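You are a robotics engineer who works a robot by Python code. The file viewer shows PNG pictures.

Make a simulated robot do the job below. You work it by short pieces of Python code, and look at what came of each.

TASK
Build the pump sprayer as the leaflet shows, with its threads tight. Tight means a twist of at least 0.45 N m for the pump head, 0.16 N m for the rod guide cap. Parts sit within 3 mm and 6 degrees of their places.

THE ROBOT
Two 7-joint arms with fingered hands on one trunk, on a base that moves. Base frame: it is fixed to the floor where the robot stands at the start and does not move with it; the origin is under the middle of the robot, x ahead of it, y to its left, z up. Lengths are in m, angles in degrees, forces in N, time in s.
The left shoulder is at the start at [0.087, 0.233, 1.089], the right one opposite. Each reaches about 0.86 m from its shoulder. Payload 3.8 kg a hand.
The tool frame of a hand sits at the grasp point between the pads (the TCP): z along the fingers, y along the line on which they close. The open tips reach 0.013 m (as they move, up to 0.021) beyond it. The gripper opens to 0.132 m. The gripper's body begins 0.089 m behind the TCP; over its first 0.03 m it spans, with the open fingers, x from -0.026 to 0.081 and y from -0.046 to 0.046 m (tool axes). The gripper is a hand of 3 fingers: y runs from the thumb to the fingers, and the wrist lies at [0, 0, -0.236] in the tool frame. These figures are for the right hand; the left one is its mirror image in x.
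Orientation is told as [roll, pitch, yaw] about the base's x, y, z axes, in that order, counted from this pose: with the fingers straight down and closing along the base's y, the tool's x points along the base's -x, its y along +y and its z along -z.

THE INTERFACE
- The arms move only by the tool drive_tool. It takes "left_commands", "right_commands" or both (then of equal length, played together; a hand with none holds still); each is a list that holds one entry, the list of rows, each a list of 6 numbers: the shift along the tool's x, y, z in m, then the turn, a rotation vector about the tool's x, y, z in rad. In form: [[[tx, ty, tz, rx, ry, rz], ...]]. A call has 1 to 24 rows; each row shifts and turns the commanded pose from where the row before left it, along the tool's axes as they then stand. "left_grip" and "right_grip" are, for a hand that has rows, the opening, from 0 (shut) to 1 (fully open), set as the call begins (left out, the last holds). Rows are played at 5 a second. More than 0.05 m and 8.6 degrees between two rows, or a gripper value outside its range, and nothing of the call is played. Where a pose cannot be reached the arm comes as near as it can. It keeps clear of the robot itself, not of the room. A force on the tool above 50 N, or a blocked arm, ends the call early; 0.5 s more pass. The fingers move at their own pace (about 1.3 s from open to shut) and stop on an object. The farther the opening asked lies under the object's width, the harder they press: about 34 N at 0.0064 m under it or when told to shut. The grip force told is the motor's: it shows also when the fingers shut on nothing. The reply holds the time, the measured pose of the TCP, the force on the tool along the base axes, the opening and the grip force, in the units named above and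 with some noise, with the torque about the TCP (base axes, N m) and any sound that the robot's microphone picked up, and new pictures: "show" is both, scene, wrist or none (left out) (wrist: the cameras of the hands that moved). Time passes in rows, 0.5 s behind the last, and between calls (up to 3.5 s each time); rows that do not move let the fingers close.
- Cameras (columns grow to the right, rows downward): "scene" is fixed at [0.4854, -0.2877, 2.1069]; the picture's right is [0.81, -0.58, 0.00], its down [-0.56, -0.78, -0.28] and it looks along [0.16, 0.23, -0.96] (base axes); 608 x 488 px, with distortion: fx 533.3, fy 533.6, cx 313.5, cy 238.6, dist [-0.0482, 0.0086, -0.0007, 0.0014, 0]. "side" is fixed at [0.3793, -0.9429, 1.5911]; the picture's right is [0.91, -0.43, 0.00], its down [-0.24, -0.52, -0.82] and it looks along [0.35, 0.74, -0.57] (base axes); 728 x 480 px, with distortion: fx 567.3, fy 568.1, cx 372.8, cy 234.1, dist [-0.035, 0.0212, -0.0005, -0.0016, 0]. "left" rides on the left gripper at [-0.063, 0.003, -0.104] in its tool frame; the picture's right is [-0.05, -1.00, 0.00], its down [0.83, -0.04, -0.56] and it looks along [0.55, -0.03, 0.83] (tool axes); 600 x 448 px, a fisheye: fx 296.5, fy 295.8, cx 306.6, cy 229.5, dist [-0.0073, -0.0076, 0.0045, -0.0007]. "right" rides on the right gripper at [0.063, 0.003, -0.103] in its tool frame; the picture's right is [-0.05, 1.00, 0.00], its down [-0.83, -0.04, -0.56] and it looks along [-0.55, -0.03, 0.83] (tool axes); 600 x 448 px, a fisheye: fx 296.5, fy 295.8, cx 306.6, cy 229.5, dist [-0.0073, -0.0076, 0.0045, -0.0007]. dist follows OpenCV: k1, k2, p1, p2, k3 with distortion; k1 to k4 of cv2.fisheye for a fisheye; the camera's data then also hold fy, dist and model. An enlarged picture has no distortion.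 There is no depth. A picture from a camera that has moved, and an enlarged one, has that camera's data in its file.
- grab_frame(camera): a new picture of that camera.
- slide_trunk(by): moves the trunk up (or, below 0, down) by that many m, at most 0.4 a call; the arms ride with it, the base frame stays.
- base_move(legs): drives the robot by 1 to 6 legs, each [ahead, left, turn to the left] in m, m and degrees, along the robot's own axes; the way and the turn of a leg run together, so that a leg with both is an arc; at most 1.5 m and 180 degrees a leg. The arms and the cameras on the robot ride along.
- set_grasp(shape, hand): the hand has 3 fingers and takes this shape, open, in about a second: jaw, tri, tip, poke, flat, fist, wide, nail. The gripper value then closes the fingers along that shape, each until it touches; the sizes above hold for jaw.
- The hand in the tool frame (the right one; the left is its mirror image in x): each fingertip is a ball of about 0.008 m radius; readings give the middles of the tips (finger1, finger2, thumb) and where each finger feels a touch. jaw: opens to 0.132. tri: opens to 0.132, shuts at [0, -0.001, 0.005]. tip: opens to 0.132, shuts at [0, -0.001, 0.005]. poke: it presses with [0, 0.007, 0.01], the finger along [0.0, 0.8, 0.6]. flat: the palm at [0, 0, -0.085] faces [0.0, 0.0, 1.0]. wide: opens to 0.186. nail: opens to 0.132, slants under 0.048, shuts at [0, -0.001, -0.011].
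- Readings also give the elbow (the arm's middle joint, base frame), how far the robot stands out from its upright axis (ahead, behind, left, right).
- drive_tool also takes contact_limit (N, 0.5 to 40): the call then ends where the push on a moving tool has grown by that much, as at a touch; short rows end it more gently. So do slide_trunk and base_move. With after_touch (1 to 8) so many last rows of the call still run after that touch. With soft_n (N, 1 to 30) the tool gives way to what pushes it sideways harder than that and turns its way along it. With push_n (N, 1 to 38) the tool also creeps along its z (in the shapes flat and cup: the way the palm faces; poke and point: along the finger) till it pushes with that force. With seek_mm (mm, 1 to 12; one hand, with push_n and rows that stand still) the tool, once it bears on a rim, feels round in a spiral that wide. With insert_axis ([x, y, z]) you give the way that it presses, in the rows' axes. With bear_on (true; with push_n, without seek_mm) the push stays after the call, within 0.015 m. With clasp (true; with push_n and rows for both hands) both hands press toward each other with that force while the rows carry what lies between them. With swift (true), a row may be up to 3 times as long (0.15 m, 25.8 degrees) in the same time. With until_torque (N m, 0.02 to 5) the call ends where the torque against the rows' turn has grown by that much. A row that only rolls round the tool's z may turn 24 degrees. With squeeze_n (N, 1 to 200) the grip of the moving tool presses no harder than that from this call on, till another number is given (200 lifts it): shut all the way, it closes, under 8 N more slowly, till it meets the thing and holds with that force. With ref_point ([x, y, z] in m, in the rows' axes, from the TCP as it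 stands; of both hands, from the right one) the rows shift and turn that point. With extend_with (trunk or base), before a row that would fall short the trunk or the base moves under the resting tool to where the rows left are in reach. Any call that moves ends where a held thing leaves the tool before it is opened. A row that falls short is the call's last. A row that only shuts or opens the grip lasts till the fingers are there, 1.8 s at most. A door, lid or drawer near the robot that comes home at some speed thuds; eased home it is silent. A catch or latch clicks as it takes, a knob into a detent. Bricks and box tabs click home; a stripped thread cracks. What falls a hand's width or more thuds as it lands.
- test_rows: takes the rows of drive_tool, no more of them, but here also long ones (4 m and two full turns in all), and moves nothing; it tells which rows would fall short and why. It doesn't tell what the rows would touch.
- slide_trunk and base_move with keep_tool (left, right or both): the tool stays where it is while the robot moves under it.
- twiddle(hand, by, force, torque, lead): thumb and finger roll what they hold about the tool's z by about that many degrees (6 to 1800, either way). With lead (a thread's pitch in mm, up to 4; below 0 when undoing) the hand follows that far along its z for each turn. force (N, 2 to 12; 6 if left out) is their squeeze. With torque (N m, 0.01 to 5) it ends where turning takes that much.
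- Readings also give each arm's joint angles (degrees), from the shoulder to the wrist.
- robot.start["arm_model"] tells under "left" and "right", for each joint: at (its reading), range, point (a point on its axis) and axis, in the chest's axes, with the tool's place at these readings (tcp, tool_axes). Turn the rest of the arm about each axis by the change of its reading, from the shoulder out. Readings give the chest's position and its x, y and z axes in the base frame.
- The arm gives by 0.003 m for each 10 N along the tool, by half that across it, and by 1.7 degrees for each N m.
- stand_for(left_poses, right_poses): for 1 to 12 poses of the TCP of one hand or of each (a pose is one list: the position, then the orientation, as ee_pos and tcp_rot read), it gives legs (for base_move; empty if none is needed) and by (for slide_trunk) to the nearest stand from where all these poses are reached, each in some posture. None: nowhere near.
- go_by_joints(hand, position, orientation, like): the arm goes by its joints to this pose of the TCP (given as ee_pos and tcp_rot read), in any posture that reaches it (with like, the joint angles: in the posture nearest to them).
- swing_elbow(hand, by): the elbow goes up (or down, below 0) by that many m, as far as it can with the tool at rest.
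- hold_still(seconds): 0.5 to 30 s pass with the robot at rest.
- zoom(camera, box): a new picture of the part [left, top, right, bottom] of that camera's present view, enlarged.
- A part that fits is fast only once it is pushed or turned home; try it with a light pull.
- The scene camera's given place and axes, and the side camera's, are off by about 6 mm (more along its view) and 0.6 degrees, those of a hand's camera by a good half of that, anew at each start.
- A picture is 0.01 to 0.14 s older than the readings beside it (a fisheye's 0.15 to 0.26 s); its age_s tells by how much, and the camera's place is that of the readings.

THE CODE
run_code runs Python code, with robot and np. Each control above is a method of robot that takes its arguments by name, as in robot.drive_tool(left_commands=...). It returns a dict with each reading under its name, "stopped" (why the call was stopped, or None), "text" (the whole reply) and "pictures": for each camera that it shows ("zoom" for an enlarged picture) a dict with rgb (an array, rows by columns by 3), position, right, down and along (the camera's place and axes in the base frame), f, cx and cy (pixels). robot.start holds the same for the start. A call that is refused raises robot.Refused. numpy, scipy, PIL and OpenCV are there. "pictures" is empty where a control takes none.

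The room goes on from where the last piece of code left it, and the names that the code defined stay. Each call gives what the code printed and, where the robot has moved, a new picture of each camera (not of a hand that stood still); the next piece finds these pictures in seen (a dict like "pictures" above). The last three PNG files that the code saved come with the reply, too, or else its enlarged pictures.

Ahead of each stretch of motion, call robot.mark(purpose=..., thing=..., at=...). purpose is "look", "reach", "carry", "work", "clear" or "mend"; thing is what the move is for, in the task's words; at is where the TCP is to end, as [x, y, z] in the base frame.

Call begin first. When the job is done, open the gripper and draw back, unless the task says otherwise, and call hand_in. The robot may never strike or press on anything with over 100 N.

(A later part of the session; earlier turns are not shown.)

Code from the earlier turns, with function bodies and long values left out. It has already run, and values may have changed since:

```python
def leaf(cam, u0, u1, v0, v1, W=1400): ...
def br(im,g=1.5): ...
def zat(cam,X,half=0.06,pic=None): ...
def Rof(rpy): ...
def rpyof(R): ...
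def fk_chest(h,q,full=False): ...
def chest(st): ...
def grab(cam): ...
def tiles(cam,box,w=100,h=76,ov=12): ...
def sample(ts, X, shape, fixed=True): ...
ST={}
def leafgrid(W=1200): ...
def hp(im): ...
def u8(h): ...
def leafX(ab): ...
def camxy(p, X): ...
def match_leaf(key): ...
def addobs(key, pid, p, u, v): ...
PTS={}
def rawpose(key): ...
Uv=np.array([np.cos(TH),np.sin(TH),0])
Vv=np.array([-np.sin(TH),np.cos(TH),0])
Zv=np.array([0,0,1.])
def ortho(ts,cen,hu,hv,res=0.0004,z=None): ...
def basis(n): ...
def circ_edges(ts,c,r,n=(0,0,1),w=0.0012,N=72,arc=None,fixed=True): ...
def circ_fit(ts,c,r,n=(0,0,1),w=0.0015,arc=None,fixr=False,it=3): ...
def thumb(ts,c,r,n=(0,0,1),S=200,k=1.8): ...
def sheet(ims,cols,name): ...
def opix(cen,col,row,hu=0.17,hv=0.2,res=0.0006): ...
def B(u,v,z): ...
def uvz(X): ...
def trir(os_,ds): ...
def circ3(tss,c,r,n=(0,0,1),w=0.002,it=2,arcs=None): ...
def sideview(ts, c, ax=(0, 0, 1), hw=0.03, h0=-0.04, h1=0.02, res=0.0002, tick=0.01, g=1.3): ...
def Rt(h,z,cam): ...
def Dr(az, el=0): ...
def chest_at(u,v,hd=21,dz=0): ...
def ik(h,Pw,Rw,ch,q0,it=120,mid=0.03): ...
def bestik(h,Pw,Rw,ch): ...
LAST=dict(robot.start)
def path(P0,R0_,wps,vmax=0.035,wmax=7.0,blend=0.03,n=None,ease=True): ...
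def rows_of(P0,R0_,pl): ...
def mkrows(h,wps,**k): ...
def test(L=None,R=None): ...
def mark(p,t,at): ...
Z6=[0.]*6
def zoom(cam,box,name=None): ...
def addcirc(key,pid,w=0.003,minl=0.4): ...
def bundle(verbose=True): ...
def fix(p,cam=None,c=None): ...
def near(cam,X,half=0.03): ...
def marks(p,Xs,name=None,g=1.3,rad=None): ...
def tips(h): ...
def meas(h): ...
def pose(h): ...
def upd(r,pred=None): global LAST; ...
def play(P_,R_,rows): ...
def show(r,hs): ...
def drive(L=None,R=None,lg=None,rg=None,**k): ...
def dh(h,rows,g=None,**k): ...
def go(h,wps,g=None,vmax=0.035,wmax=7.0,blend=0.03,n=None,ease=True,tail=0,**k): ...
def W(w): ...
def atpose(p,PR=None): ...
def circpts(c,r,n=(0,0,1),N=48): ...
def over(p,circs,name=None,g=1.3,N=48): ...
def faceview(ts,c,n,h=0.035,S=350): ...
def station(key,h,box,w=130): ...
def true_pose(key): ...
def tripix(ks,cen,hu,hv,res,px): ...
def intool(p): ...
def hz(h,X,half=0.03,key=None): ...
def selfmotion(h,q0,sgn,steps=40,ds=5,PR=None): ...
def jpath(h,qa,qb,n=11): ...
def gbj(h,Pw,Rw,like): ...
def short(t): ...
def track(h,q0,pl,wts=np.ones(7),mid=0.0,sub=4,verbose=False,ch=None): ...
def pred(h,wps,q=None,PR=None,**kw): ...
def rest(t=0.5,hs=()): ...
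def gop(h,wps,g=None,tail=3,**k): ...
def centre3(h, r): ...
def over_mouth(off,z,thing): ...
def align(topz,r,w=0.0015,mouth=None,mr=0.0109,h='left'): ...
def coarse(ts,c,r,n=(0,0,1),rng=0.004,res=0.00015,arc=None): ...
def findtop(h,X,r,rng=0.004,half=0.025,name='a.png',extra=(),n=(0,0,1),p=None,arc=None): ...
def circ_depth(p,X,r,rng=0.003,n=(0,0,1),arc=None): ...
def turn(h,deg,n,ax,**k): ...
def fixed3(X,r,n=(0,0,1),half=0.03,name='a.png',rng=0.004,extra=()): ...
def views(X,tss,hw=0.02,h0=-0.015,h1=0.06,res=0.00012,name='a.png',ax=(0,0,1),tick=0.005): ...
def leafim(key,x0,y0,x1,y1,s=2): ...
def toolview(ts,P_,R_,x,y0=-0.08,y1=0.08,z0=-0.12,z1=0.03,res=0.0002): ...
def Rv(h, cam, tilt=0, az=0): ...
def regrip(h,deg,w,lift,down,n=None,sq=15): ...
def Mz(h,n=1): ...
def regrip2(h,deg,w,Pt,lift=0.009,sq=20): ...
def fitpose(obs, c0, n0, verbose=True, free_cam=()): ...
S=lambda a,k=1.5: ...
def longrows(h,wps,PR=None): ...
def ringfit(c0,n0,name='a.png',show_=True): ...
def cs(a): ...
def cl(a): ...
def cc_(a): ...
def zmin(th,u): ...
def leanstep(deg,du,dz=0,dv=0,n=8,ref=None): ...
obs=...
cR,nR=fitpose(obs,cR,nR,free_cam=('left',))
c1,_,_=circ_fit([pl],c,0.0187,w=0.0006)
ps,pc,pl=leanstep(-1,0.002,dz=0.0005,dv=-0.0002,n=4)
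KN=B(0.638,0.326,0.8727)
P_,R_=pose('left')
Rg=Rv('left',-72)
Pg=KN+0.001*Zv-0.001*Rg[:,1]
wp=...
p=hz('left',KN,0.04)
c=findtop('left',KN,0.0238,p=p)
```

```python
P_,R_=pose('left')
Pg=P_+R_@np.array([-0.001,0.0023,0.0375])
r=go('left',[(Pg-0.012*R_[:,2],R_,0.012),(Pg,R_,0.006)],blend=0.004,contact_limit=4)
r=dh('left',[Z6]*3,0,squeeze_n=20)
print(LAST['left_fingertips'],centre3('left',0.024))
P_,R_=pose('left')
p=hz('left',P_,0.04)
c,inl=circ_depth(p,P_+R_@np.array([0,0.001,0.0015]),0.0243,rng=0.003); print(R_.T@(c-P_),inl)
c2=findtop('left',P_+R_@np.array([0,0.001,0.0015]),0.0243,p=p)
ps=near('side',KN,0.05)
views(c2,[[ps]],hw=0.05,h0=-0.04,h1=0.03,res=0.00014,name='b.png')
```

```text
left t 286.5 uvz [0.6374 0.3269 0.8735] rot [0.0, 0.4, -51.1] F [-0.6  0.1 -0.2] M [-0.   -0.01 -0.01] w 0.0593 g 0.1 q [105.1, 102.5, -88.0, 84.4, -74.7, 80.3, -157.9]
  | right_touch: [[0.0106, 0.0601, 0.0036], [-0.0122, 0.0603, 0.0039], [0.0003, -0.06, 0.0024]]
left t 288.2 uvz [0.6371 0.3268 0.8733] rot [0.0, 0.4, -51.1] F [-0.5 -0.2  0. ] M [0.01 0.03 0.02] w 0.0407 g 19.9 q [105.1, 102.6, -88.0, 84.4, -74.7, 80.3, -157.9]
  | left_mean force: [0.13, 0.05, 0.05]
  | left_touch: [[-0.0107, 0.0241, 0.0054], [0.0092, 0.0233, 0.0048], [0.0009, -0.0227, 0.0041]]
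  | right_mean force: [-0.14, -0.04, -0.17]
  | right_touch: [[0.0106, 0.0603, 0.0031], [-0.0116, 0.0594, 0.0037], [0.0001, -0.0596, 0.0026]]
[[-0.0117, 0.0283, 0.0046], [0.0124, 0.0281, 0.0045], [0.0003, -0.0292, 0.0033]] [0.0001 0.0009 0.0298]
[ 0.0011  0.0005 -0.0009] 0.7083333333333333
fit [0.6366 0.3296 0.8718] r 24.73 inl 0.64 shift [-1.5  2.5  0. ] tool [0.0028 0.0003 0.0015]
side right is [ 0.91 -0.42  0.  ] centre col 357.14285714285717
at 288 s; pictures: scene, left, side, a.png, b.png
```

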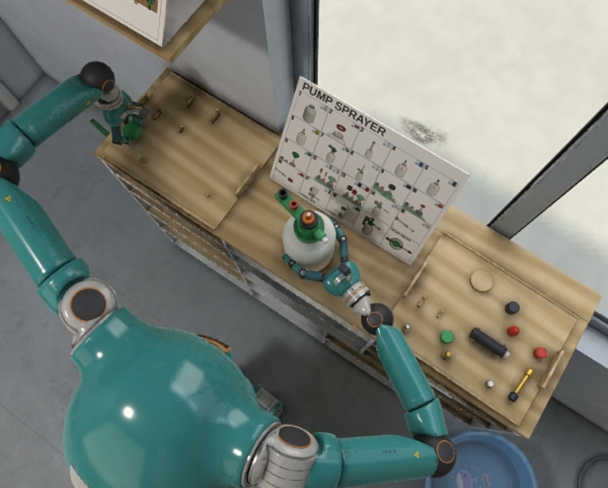

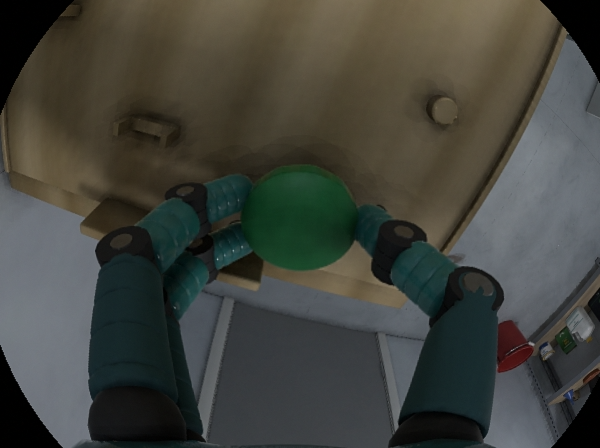

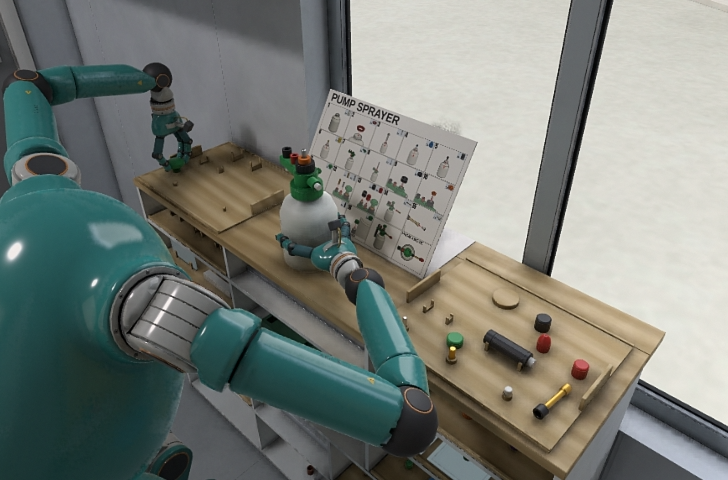

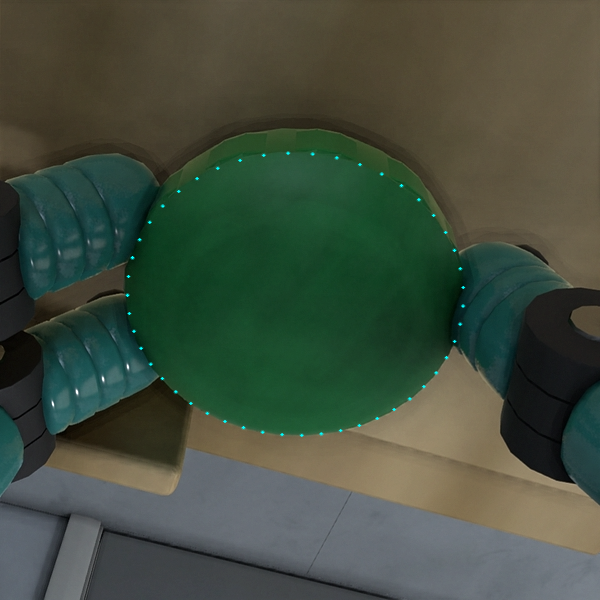

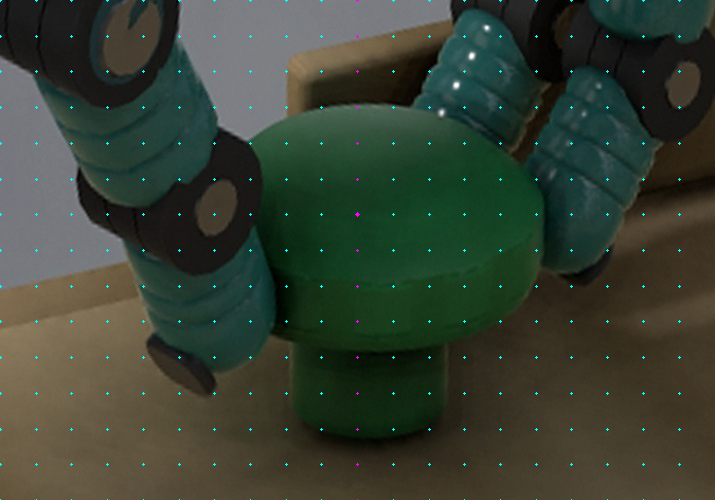

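```python
RT=fixed3(B(0.6412,-0.229,1.1003),[0.0031],half=0.015,rng=0.002,name=None)
OT=fixed3(B(0.6412,-0.229,1.083),[0.0115],half=0.03,rng=0.002,name=None)
AX=np.array([0.0005,0.0007,0.0275])
P_,R_=pose('left')
Rb=Rv('left',-100)
Pt=RT+0.006*Zv-Rb@AX
wp=[(P_+0.03*Zv,R_,0.015),(B(0.63,0.26,0.95),R_),(B(0.60,0.0,1.05),Rv('left',-85)),(B(0.62,-0.12,1.132),Rb),(Pt,Rb)]
pred('left',wp)
mark('carry','green knob',Pt-0.02*Zv)
r=gop('left',wp,vmax=0.04)
ps=near('side',RT+0.01*Zv,0.045); pl=hz('left',RT,0.05)
views(RT,[[ps],[pl]],hw=0.035,h0=-0.055,h1=0.05,res=0.00013)
P_,R_=pose('left'); c,inl=circ_depth(hz('left',P_,0.04),P_+R_@np.array([0,0.001,0.0]),0.0243,rng=0.003); print(R_.T@(c-P_),inl,uvz(c))
```

```text
fixed [ 0.6411 -0.2289  1.1003] [0.17, 0.17] [(np.float64(3.05), np.float64(0.39)), (np.float64(3.21), np.float64(0.83))]
fixed [ 0.6408 -0.229   1.0836] [0.05, 0.05] [(np.float64(11.65), np.float64(0.72)), (np.float64(12.03), np.float64(0.69))]
    [ 105.  103.  -86.   84.  -75.   82. -158.] 0.0 [0.34 0.32 1.15]
    [ 110.  103.  -77.   95.  -75.   93. -145.] 0.0 [0.34 0.32 1.16]
    [ 116.   96.  -69.  107.  -71.  101. -127.] 0.0 [0.38 0.3  1.17]
    [ 126.   79.  -65.  109.  -65.  106. -112.] 0.0 [0.45 0.24 1.19]
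    [ 137.   57.  -66.   90.  -63.  112. -117.] 0.0 [0.51 0.13 1.24]
    [ 143.   37.  -70.   70.  -66.  111. -119.] 0.0 [0.52 0.02 1.25]
    [ 143.   37.  -70.   70.  -66.  111. -119.] 0.0 [0.52 0.02 1.25]
left t 292.7 uvz [ 0.6422 -0.2293  1.1363] rot [0.1, -0.1, -78.7] F [-0.4 -0.8  0.3] M [-0.02  0.03  0.  ] w 0.0405 g 20.0 q [146.8, 38.4, -76.9, 69.3, -61.3, 107.3, -121.5]
  | left_mean force: [0.14, -0.14, -0.2]
  | left_touch: [[-0.0098, 0.0235, 0.0047], [0.0088, 0.0231, 0.0051], [0.0005, -0.0234, 0.0039]]
  | right_mean force: [-0.23, -0.16, -0.07]
  | right_touch: [[0.0112, 0.0606, 0.0032], [-0.0121, 0.0605, 0.0041], [-0.0005, -0.0597, 0.0025]]
side right is [ 0.78 -0.62  0.  ] centre col 269.2307692307693
left right is [ 0.99 -0.14 -0.  ] centre col 808.2307692307693
[ 0.001   0.0007 -0.0007] 0.638888888888889 [ 0.6431 -0.2284  1.1369]
at 293 s; pictures: scene, left, side, a.png
```

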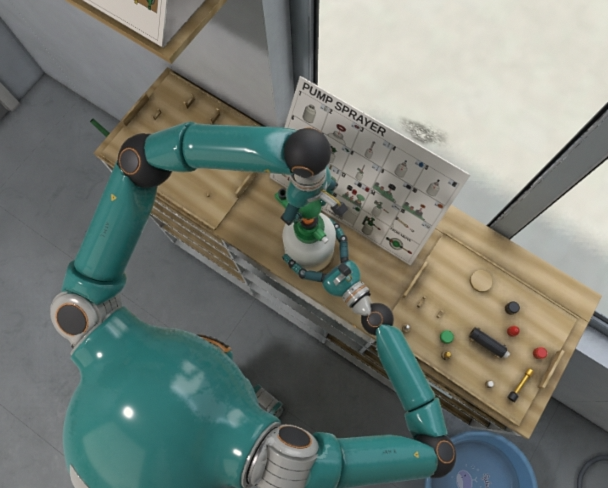

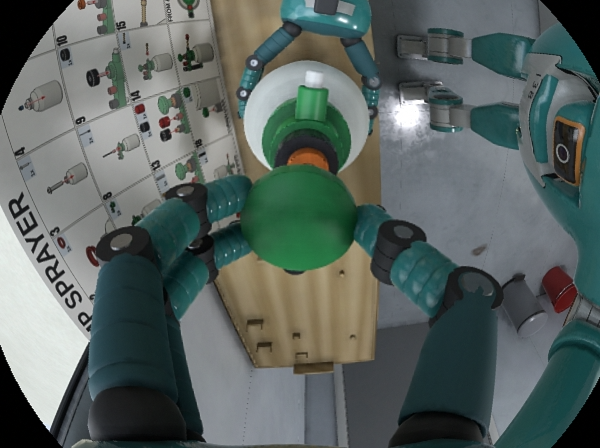

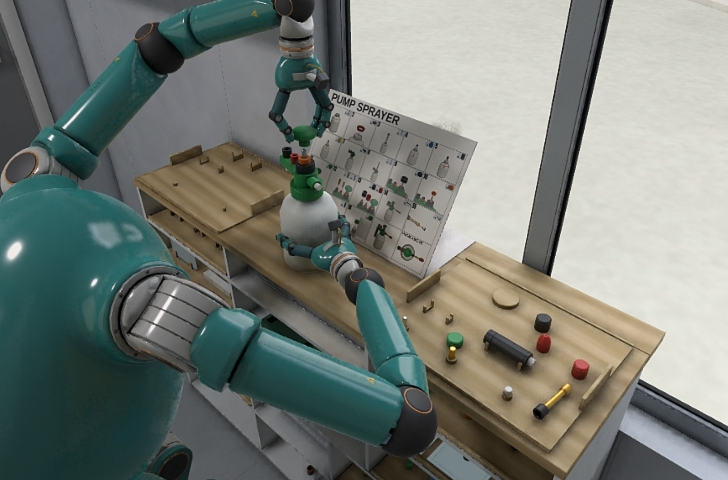

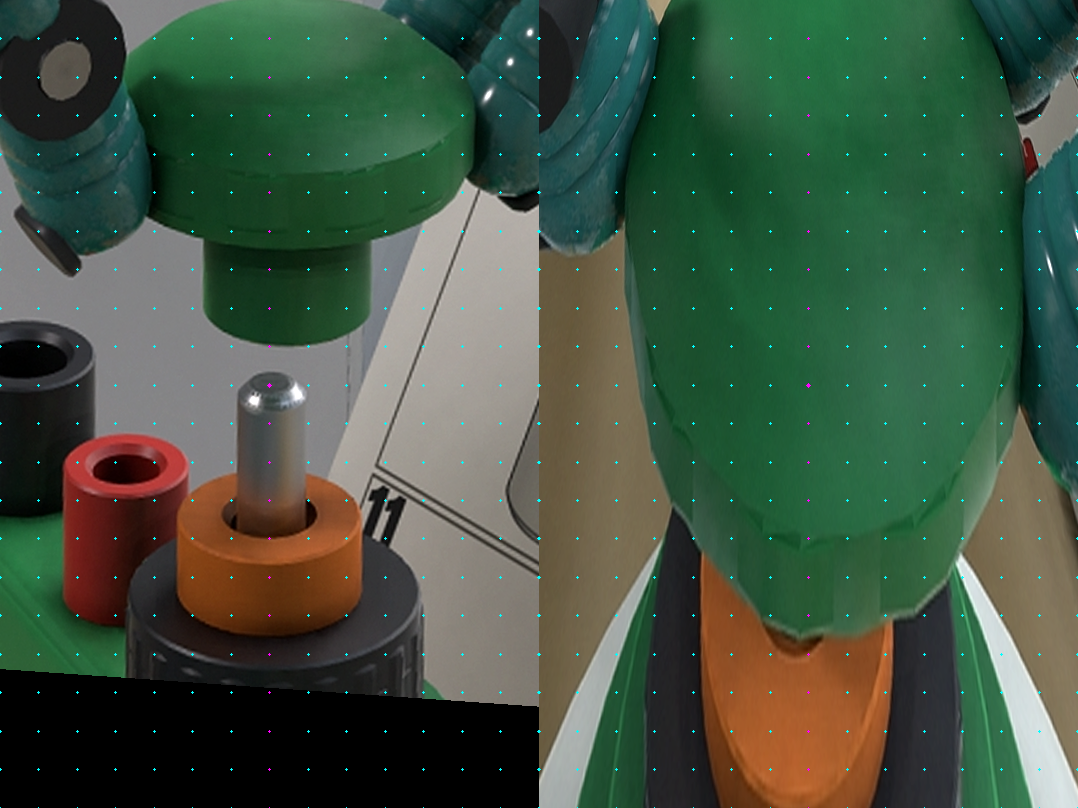

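```python
P_,R_=pose('left')
r=gop('left',[(P_-0.0026*Uv-0.007*Zv,R_,0.003)])
ps=near('side',RT+0.01*Zv,0.045); pl=hz('left',RT,0.05); pc=near('scene',RT+0.01*Zv,0.045)
views(RT,[[ps],[pl],[pc]],hw=0.03,h0=-0.07,h1=0.04,res=0.00013)
```

```text
left t 294.2 uvz [ 0.6404 -0.2297  1.1292] rot [0.1, -0.1, -78.7] F [0.  0.  0.6] M [-0.01  0.01 -0.03] w 0.0405 g 19.8 q [146.2, 38.9, -76.8, 71.3, -61.4, 106.3, -120.4]
  | left_mean force: [-0.3, -0.14, -0.19]
  | left_touch: [[-0.0102, 0.0235, 0.0049], [0.0095, 0.023, 0.0051], [0.0011, -0.0231, 0.0049]]
  | right_mean force: [-0.11, -0.25, -0.26]
  | right_touch: [[0.0112, 0.0608, 0.0032], [-0.0125, 0.0602, 0.0042], [0.0012, -0.06, 0.002]]
side right is [ 0.78 -0.62  0.  ] centre col 230.76923076923077
left right is [ 0.99 -0.16 -0.  ] centre col 692.7692307692307
scene right is [ 0.58 -0.81  0.  ] centre col 1154.7692307692307
at 294 s; pictures: scene, left, side, a.png
```

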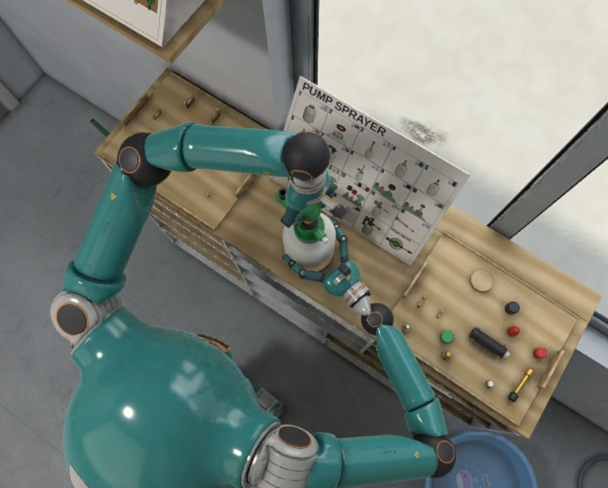

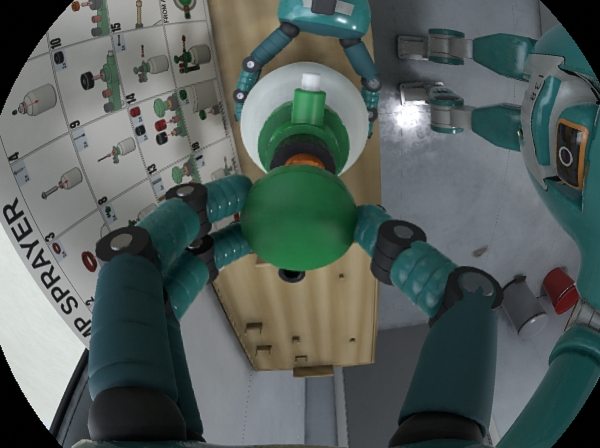

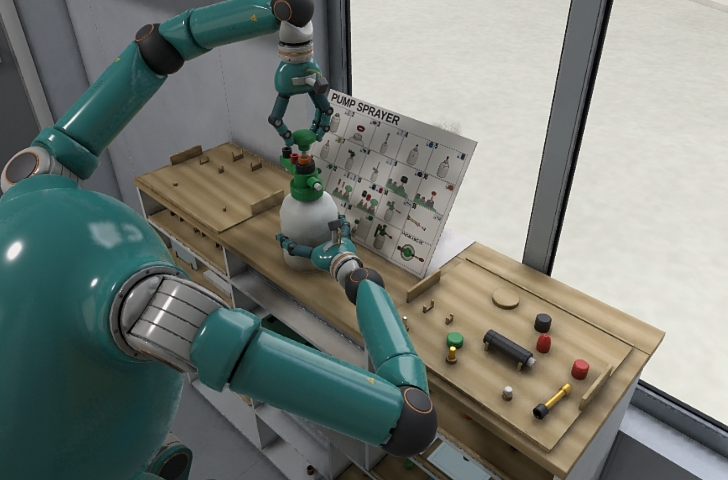

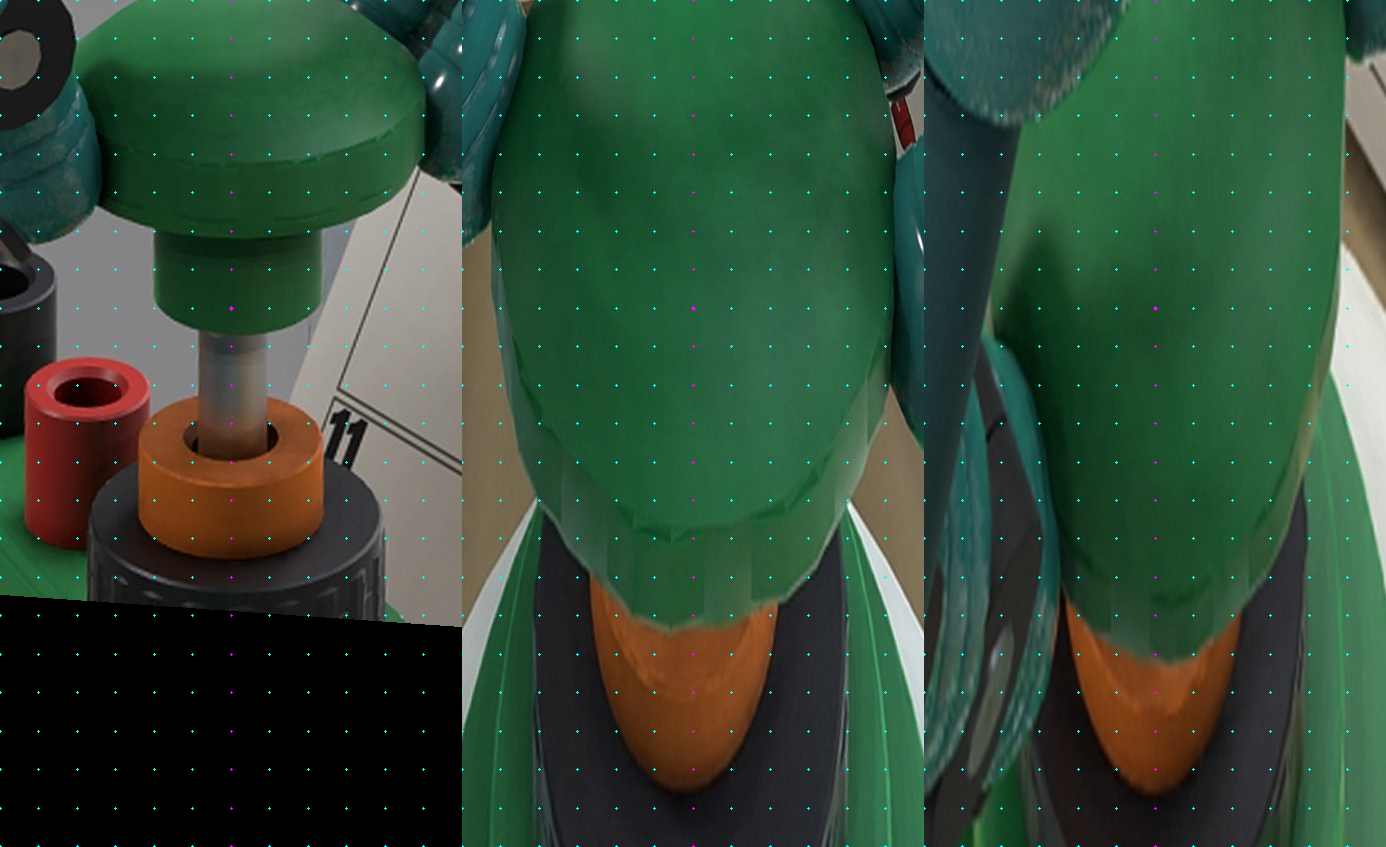

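```python
P_,R_=pose('left')
mark('work','green knob',P_-0.018*Zv)
r=go('left',[(P_-0.0004*Uv-0.002*Zv,R_,0.002),(P_-0.0004*Uv-0.022*Zv,R_,0.002)],blend=0.0005,contact_limit=8,squeeze_n=34)
r=rest(0.5,['left'])
ps=near('side',RT,0.045)
views(RT,[[ps]],hw=0.04,h0=-0.04,h1=0.04,res=0.00012)
```

```text
STOPPED: stopped in row 13 (left hand): the force on the tool changed by as much as was asked; the commanded pose now lies on the row's line, as far along as the tool got
left t 297.4 uvz [ 0.6399 -0.2286  1.1133] rot [0.5, -0.2, -78.8] F [ 0.2 -0.1  2. ] M [ 0.01 -0.01  0.02] w 0.0398 g 34.6 q [144.6, 39.9, -76.7, 74.6, -62.2, 104.4, -119.0]
  | left_touch: [[-0.0096, 0.023, 0.0052], [0.0082, 0.0231, 0.0051], [0.0012, -0.022, 0.0032]]
  | right_touch: [[0.0115, 0.0594, 0.0029], [-0.0117, 0.0593, 0.0034], [0.0001, -0.06, 0.0023]]
  | heard: snap
  | stopped in row 13 (left hand): the force on the tool changed by as much as was asked; the commanded pose now lies on the row's line, as far along as the tool got
left t 297.9 uvz [ 0.6399 -0.2286  1.1133] rot [0.3, -0.3, -78.6] F [-0.7  0.7  2.1] M [ 0.   -0.02  0.  ] w 0.0398 g 34.4 q [144.6, 39.9, -76.7, 74.6, -62.2, 104.4, -119.0]
  | left_mean force: [0.26, 0.41, 1.72]
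  | left_touch: [[-0.0097, 0.0226, 0.0053], [0.0092, 0.0227, 0.0049], [0.0014, -0.0225, 0.0025]]
  | right_mean force: [0.2, 0.0, -0.17]
  | right_touch: [[0.011, 0.0597, 0.003], [-0.0118, 0.0601, 0.0036], [0.0003, -0.0601, 0.002]]
side right is [ 0.78 -0.62  0.  ] centre col 333.3333333333333
at 298 s; pictures: scene, left, side, a.png
```

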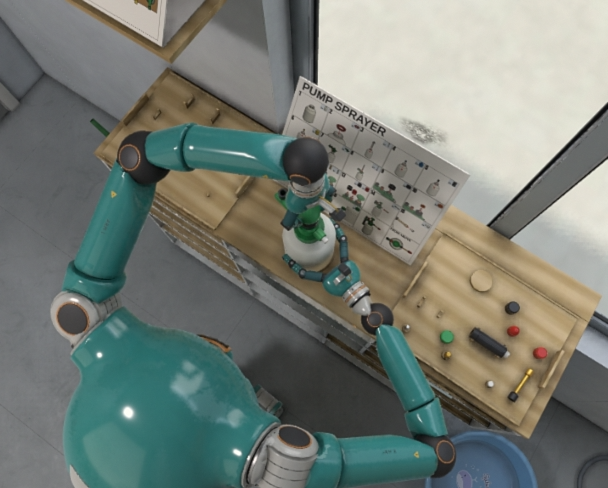

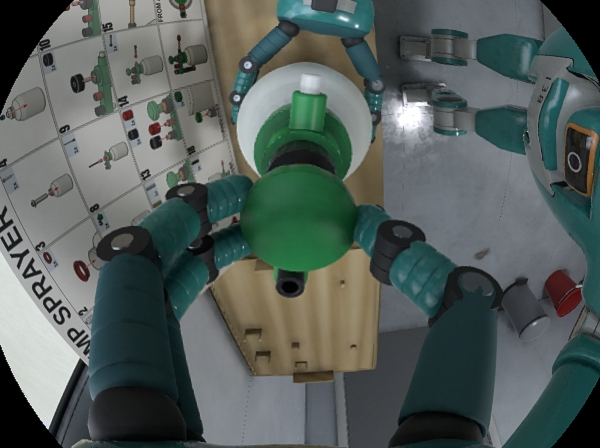

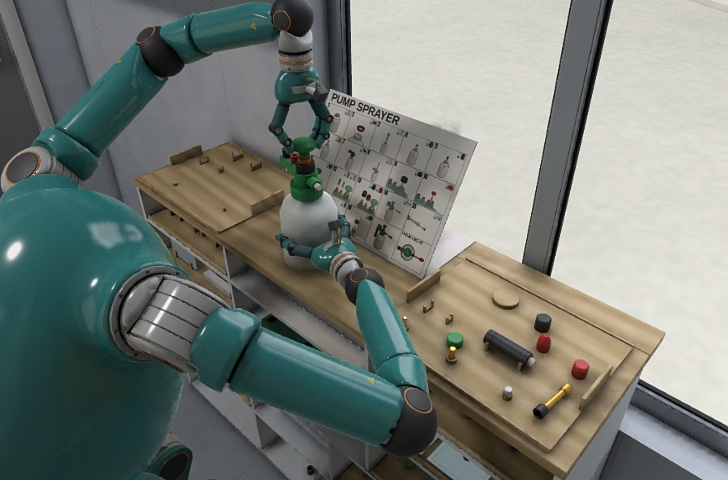

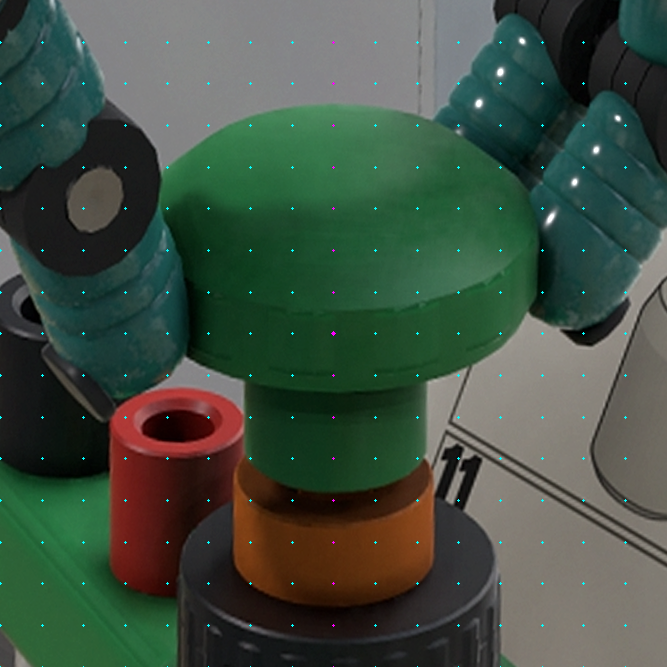

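```python
P_,R_=pose('left'); z0=P_[2]
r=dh('left',[[0,0,0.0015,0,0,0]]*5,contact_limit=13)
P1,R1=pose('left')
r=dh('left',[[0,0,-0.004,0,0,0]]*5+[Z6]*2,contact_limit=6)
ps=near('side',RT+0.01*Zv,0.045)
views(RT,[[ps]],hw=0.04,h0=-0.04,h1=0.05,res=0.00014)
```

```text
left t 299.2 uvz [ 0.639  -0.2284  1.1122] rot [0.1, -0.4, -78.7] F [ 0.7 -0.5 14.7] M [ 0.01 -0.08 -0.03] w 0.0398 g 34.0 q [144.3, 39.9, -76.5, 74.7, -62.2, 104.3, -118.9]
  | left_touch: [[-0.0104, 0.0233, 0.0054], [0.0091, 0.0229, 0.0055], [0.0014, -0.0227, 0.0033]]
  | right_touch: [[0.0105, 0.0597, 0.0033], [-0.0126, 0.0602, 0.0036], [0.0003, -0.0602, 0.0022]]
left t 300.9 uvz [ 0.6404 -0.2294  1.125 ] rot [0.0, -0.2, -78.8] F [ 0.5 -0.2 -0.9] M [ 0.01 -0.07 -0.01] w 0.04 g 34.3 q [145.4, 39.0, -76.1, 72.0, -61.8, 106.2, -119.8]
  | left_mean force: [0.05, 0.04, -0.19]
  | left_touch: [[-0.0104, 0.0233, 0.0048], [0.009, 0.0228, 0.0051], [0.0013, -0.022, 0.0035]]
  | right_mean force: [-0.34, -0.01, -0.01]
  | right_touch: [[0.0111, 0.0607, 0.0032], [-0.012, 0.0599, 0.0041], [-0.0003, -0.0604, 0.0018]]
side right is [ 0.78 -0.62  0.  ] centre col 285.7142857142857
at 301 s; pictures: scene, left, side, a.png
```

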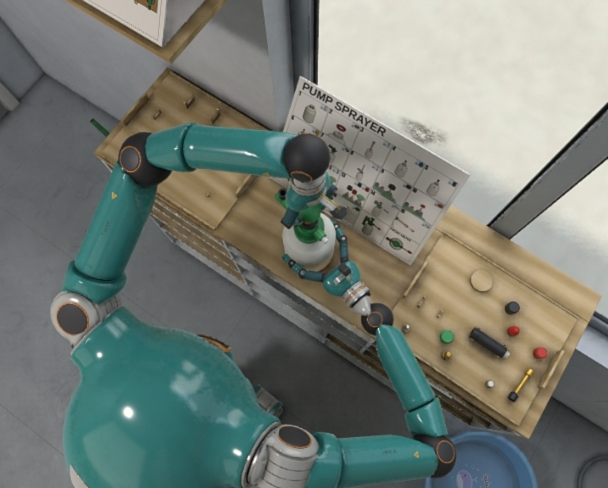

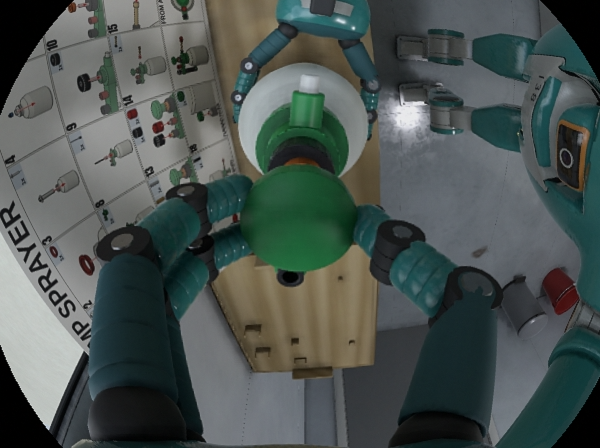

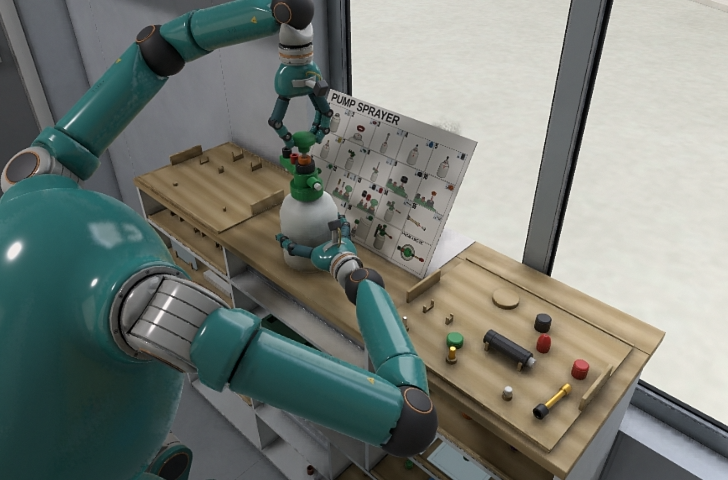

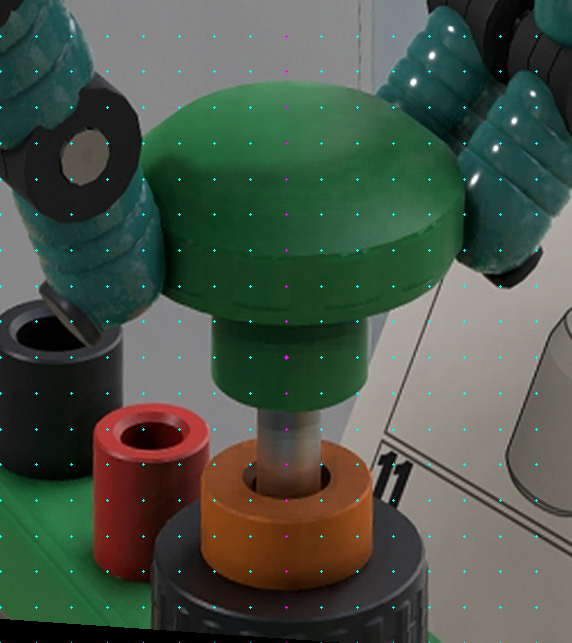

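```python
r=dh('left',[[0,0,-0.004,0,0,0]]*3+[Z6],contact_limit=6)
ps=near('side',RT+0.01*Zv,0.045)
views(RT,[[ps]],hw=0.04,h0=-0.04,h1=0.05,res=0.00014)
```

```text
left t 301.9 uvz [ 0.64   -0.2286  1.1371] rot [0.0, -0.2, -78.8] F [ 2.4  0.1 -0.5] M [ 0.01 -0.07  0.01] w 0.04 g 34.2 q [146.4, 38.5, -75.7, 69.8, -61.6, 107.7, -120.7]
  | left_touch: [[-0.0097, 0.0232, 0.006], [0.0085, 0.0231, 0.005], [0.0009, -0.0222, 0.0028]]
  | right_touch: [[0.0114, 0.0598, 0.0025], [-0.0123, 0.06, 0.0037], [0.0002, -0.06, 0.002]]
side right is [ 0.78 -0.62  0.  ] centre col 285.7142857142857
at 302 s; pictures: scene, left, side, a.png
```

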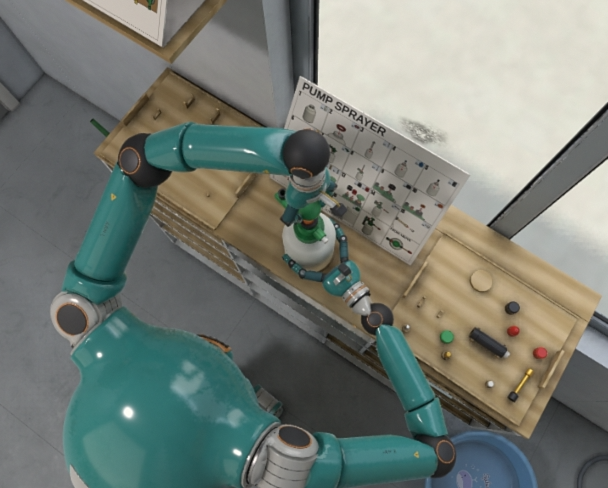

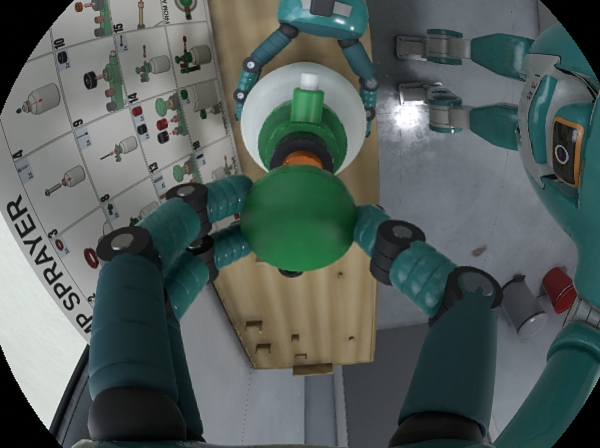

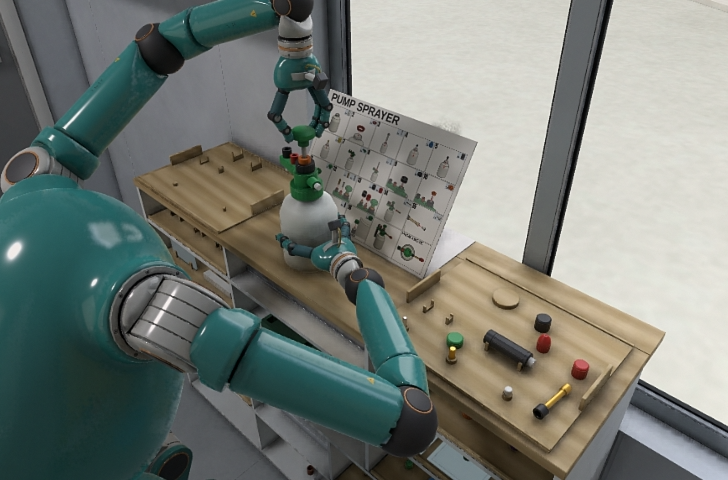

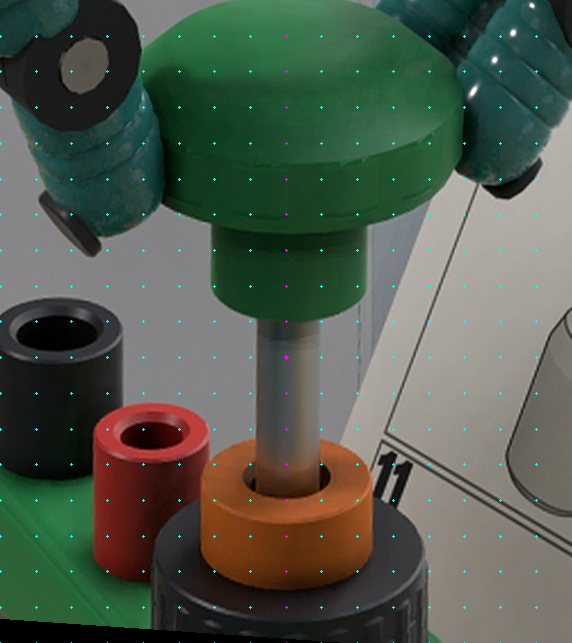

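```python
r=dh('left',[[0,0,0.005,0,0,0]]*4+[[0,0,0.002,0,0,0]]*3,contact_limit=2.5)
P_,R_=pose('left')
mark('clear','green knob',P_+0.03*Zv)
r=dh('left',[Z6,Z6],W(0.062))
AXB=B(0.6412,-0.229,0.925)
RBl=Rt('left',Dr(-68,-3),Zv)
PBl=AXB-0.005*RBl[:,2]
wpL=[(P_+0.03*Zv,R_,0.025),(B(0.615,-0.13,1.135),Rv('left',-90,15,-70)),(B(0.585,-0.08,1.03),Rv('left',-72,55,-68)),(PBl-0.105*RBl[:,2]+0.005*Zv,RBl),(PBl,RBl)]
print('left'); pred('left',wpL)
Pr,Rr=pose('right')
PB=PTS['pbrass']
for cam in (90,135,180):
    Rp=Rv('right',cam)
    wpR=[(Pr-0.085*Rr[:,2]+0.005*Zv,Rr),(B(0.62,-0.44,0.97),Rv('right',(74+cam)/2,50,74)),(B(0.615,-0.58,0.96),Rv('right',cam,10,74)),(PB+0.035*Zv,Rp)]
    print('right',cam); q=pred('right',wpR)
    pred('right',[(PB+0.1*Zv,Rp),(B(0.60,-0.35,1.14),Rp),(B(0.62,-0.2,1.15),Rv('right',80)),(B(0.655,-0.15,1.10),Rv('right',80))],q=q,PR=(PB,Rp))
```

```text
STOPPED: stopped in row 7 (left hand): the force on the tool changed by as much as was asked; the commanded pose now lies on the row's line, as far along as the tool got
left t 304.0 uvz [ 0.6399 -0.2288  1.1128] rot [-0.1, -0.2, -78.8] F [ 0.5 -0.1  0.8] M [-0.02 -0.05  0.03] w 0.04 g 34.1 q [144.1, 39.6, -75.9, 74.0, -62.6, 105.2, -119.0]
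  | left_touch: [[-0.0105, 0.0229, 0.0056], [0.0086, 0.0223, 0.0047], [0.0015, -0.0222, 0.0031]]
  | right_touch: [[0.0114, 0.0594, 0.0025], [-0.0125, 0.0602, 0.0037], [-0.0001, -0.0601, 0.0018]]
  | stopped in row 7 (left hand): the force on the tool changed by as much as was asked; the commanded pose now lies on the row's line, as far along as the tool got
left t 305.3 uvz [ 0.6397 -0.2289  1.1125] rot [-0.1, -0.2, -78.8] F [ 1.1 -0.1  0.7] M [ 0.02  0.   -0.02] w 0.0613 g 0.0 q [144.0, 39.5, -75.9, 74.0, -62.5, 105.2, -119.0]
  | left_mean force: [0.08, 0.2, 0.48]
  | right_mean force: [-0.1, -0.05, 0.04]
  | right_touch: [[0.012, 0.0598, 0.0028], [-0.0122, 0.0599, 0.0038], [-0.0003, -0.0599, 0.002]]
left
    [ 145.   39.  -75.   72.  -62.  107. -120.] 0.0 [0.52 0.03 1.26]
    [ 141.   60.  -70.   93.  -60.   98. -111.] 0.0 [0.49 0.15 1.25]
    [ 127.   82.  -63.  115.  -59.   77. -106.] 0.0 [0.44 0.25 1.2 ]
    [ 107.  103.  -60.  131.  -54.   45. -113.] 0.0 [0.34 0.31 1.17]
    [  84.  105.  -64.  138.  -18.   13. -165.] 0.0 [0.32 0.32 1.15]
    [  41.   75.  -30.  130.  -34.   10. -169.] 0.0 [0.34 0.31 0.97]
    [  66.   67.  -56.  125.  -45.   -3. -158.] 0.0 [0.43 0.27 0.97]
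    [  66.   67.  -56.  125.  -45.   -3. -158.] 0.0 [0.43 0.27 0.97]
right 90
    [ 51.  65. -37. 120. 136. -17.  18.] 0.0 [ 0.39 -0.71  0.93]
    [ 36.  76. -17. 122. 139. -31.  20.] 0.0 [ 0.33 -0.75  0.97]
    [ 38.  94.  -9. 119. 136. -45.  30.] 0.0 [ 0.32 -0.77  1.08]
    [ 48. 100. -11. 113. 128. -65.  35.] 0.0 [ 0.32 -0.77  1.12]
    [ 63.  97. -18. 108. 114. -88.  37.] 0.0 [ 0.34 -0.76  1.12]
    [ 64.  98. -26. 107. 102. -95.  31.] 0.0 [ 0.34 -0.76  1.12]
    [ 63.  99. -27. 107. 100. -94.  30.] 0.0 [ 0.34 -0.76  1.12]
    [ 61.  99. -28. 107.  99. -92.  30.] 0.0 [ 0.34 -0.76  1.12]
    [  83.   92.  -28.  106.  104. -112.   41.] 0.0 [ 0.38 -0.74  1.12]
    [ 119.   80.  -54.  106.  114. -114.   61.] 0.0 [ 0.45 -0.69  1.18]
    [ 137.   61.  -63.   94.  119. -114.   73.] 0.0 [ 0.5  -0.59  1.24]
    [ 144.   39.  -68.   74.  116. -112.   83.] 0.0 [ 0.52 -0.46  1.26]
    [ 142.   28.  -71.   61.  110. -108.   79.] 0.0 [ 0.53 -0.4   1.24]
right 135
    [ 51.  65. -37. 120. 136. -17.  18.] 0.0 [ 0.39 -0.71  0.93]
    [ 37.  77. -14. 121. 136. -36.  18.] 0.0 [ 0.33 -0.76  0.98]
    [ 38.  90.  -3. 117. 130. -54.  17.] 0.0 [ 0.32 -0.77  1.06]
    [ 52.  94.  -9. 110. 122. -78.   7.] 0.0 [ 0.34 -0.76  1.09]
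    [ 64.  95. -18. 107. 108. -96.  -8.] 0.0 [ 0.35 -0.76  1.11]
    [ 61.  98. -24. 107.  99. -95. -14.] 0.0 [ 0.34 -0.76  1.11]
    [ 59.  98. -25. 107.  98. -93. -14.] 0.0 [ 0.34 -0.76  1.11]
    [  82.   91.  -26.  106.  103. -112.   -5.] 0.0 [ 0.38 -0.75  1.12]
    [ 117.   80.  -52.  106.  113. -114.   15.] 0.0 [ 0.45 -0.69  1.17]
    [ 137.   64.  -64.   95.  120. -114.   28.] 0.0 [ 0.49 -0.6   1.24]
    [ 143.   51.  -70.   85.  120. -111.   55.] 0.0 [ 0.51 -0.53  1.26]
    [ 147.   39.  -74.   72.  119. -109.   80.] 0.0 [ 0.51 -0.46  1.27]
    [ 144.   28.  -75.   61.  114. -106.   79.] 0.0 [ 0.53 -0.4   1.25]
right 180
    [ 51.  65. -37. 120. 136. -17.  18.] 0.0 [ 0.39 -0.71  0.93]
    [ 37.  75. -11. 119. 134. -41.  13.] 0.0 [ 0.33 -0.75  0.97]
    [ 39.  84.  -0. 117. 124. -60.   2.] 0.0 [ 0.33 -0.77  1.03]
    [ 51.  88.  -4. 109. 119. -83. -20.] 0.0 [ 0.35 -0.76  1.06]
    [ 62.  91. -13. 106. 109. -99. -47.] 0.0 [ 0.36 -0.76  1.09]
    [ 58.  96. -20. 106.  98. -97. -59.] 0.0 [ 0.34 -0.76  1.11]
    [ 56.  96. -22. 107.  97. -94. -59.] 0.0 [ 0.34 -0.76  1.1 ]
    [ 102.   86.  -41.  107.  109. -114.  -38.] 0.0 [ 0.42 -0.72  1.14]
    [ 137.   63.  -63.   95.  119. -114.  -16.] 0.0 [ 0.49 -0.6   1.24]
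    [ 144.   53.  -71.   87.  121. -110.   26.] 0.0 [ 0.5  -0.54  1.26]
    [ 148.   43.  -75.   76.  121. -108.   67.] 0.0 [ 0.51 -0.48  1.28]
    [ 145.   28.  -77.   61.  115. -105.   78.] 0.0 [ 0.52 -0.4   1.25]
at 305 s; pictures: scene, left, side
```

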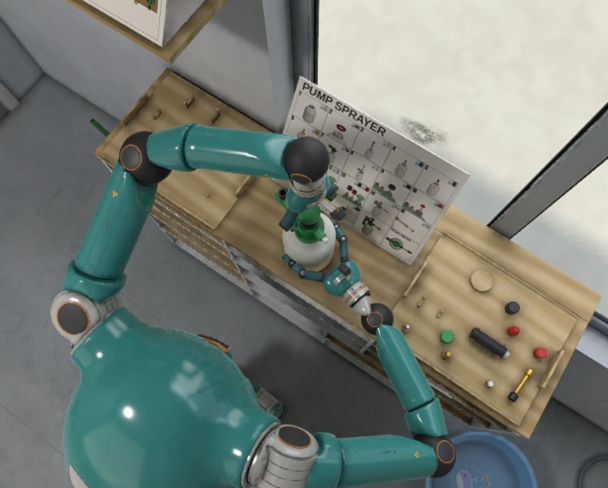

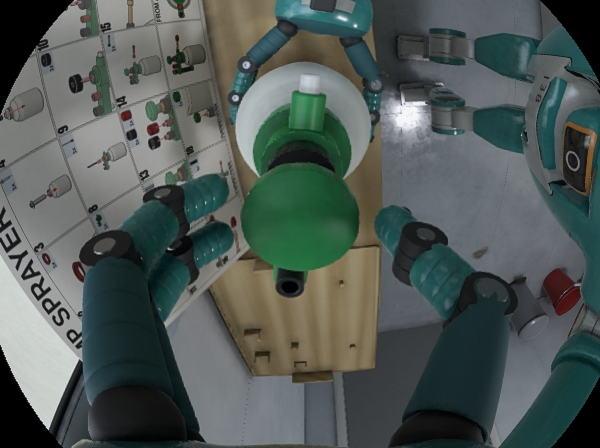

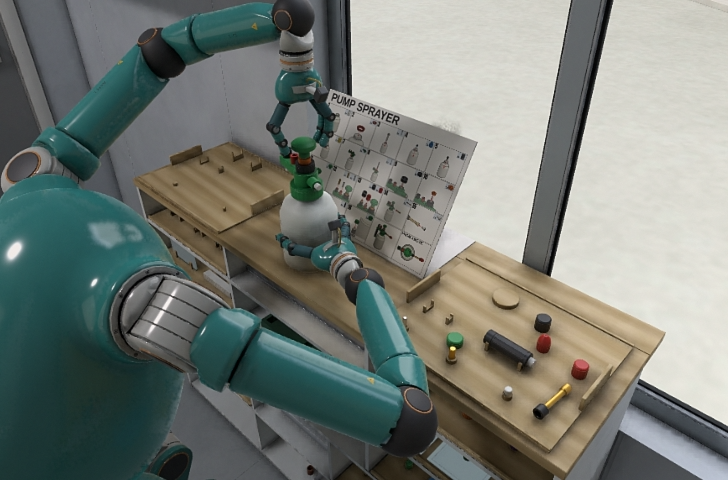

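```python
P_,R_=pose('left')
Ppark=B(0.585,0.05,1.025)
mark('clear','green knob',Ppark)
wpL=[(P_+0.03*Zv,R_,0.025),(B(0.615,-0.13,1.135),Rv('left',-65)),(Ppark,Rv('left',-10))]
pred('left',wpL)
r=gop('left',wpL,W(0.07),tail=0,wmax=8)
Pr,Rr=pose('right')
mark('clear','bottle',Pr-0.085*Rr[:,2])
r=dh('right',[Z6],1.0,squeeze_n=10)
Rp=Rv('right',110)
mark('reach','brass pin',PB)
wpR=[(Pr-0.085*Rr[:,2]+0.005*Zv,Rr,0.03),(B(0.625,-0.44,0.97),Rv('right',90,50,74)),(B(0.615,-0.56,0.965),Rv('right',105,15,74))]
r=gop('right',wpR,tail=0,wmax=8)
r=upd(robot.set_grasp(shape='tri',hand='right')); show(r,['right']); print(LAST['right_fingertips'])
```

```text
[ 145.   39.  -75.   72.  -62.  107. -120.] 0.0 [0.52 0.03 1.26]
    [ 146.   46.  -76.   78.  -60.  108. -106.] 0.0 [0.51 0.07 1.27]
    [146.  57. -78.  89. -58. 106. -86.] 0.0 [0.49 0.12 1.27]
    [143.  69. -79. 101. -58. 103. -69.] 0.0 [0.47 0.19 1.25]
    [138.  81. -81. 110. -61. 100. -55.] 0.0 [0.43 0.24 1.23]
    [133.  90. -81. 115. -64.  98. -44.] 0.0 [0.4  0.28 1.2 ]
    [133.  90. -81. 115. -64.  98. -44.] 0.0 [0.4  0.28 1.2 ]
left t 308.5 uvz [0.5853 0.0497 1.0255] rot [-0.1, -0.1, 11.1] F [-0.2 -0.5 -0.2] M [-0.02  0.04  0.01] w 0.0682 g 0.1 q [141.6, 90.8, -90.4, 115.3, -62.8, 96.1, -45.6]
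  | right_touch: [[0.0113, 0.0608, 0.0031], [-0.011, 0.0604, 0.0038], [0.0004, -0.0601, 0.0021]]
right t 309.6 uvz [ 0.6412 -0.2322  0.9147] rot [-2.3, 86.8, -87.6] F [ 0.4 -0.3  1.1] M [-0.01  0.01  0.02] w 0.1317 g 0.0 q [56.2, 64.2, -42.1, 119.5, 136.4, -14.0, 17.8]
  | left_mean force: [0.0, 0.09, -0.01]
  | right_mean force: [0.12, -0.17, -0.25]
right t 312.8 uvz [ 0.6146 -0.5594  0.9661] rot [8.0, 12.9, -53.2] F [0.4 0.9 0.3] M [0.01 0.03 0.  ] w 0.1322 g 0.0 q [66.8, 98.0, -21.5, 108.2, 112.7, -90.8, 20.8]
right t 313.7 uvz [ 0.6145 -0.5591  0.9661] rot [8.0, 12.9, -53.2] F [-0.3 -0.8 -1.2] M [ 0.01 -0.01 -0.02] w 0.1322 g 0.1 q [66.8, 97.9, -21.6, 108.3, 112.6, -90.8, 21.0]
[[0.0116, 0.0736, 0.0053], [-0.0128, 0.0744, 0.0052], [-0.0003, -0.0745, 0.0038]]
at 314 s; pictures: scene, right, left, side
```

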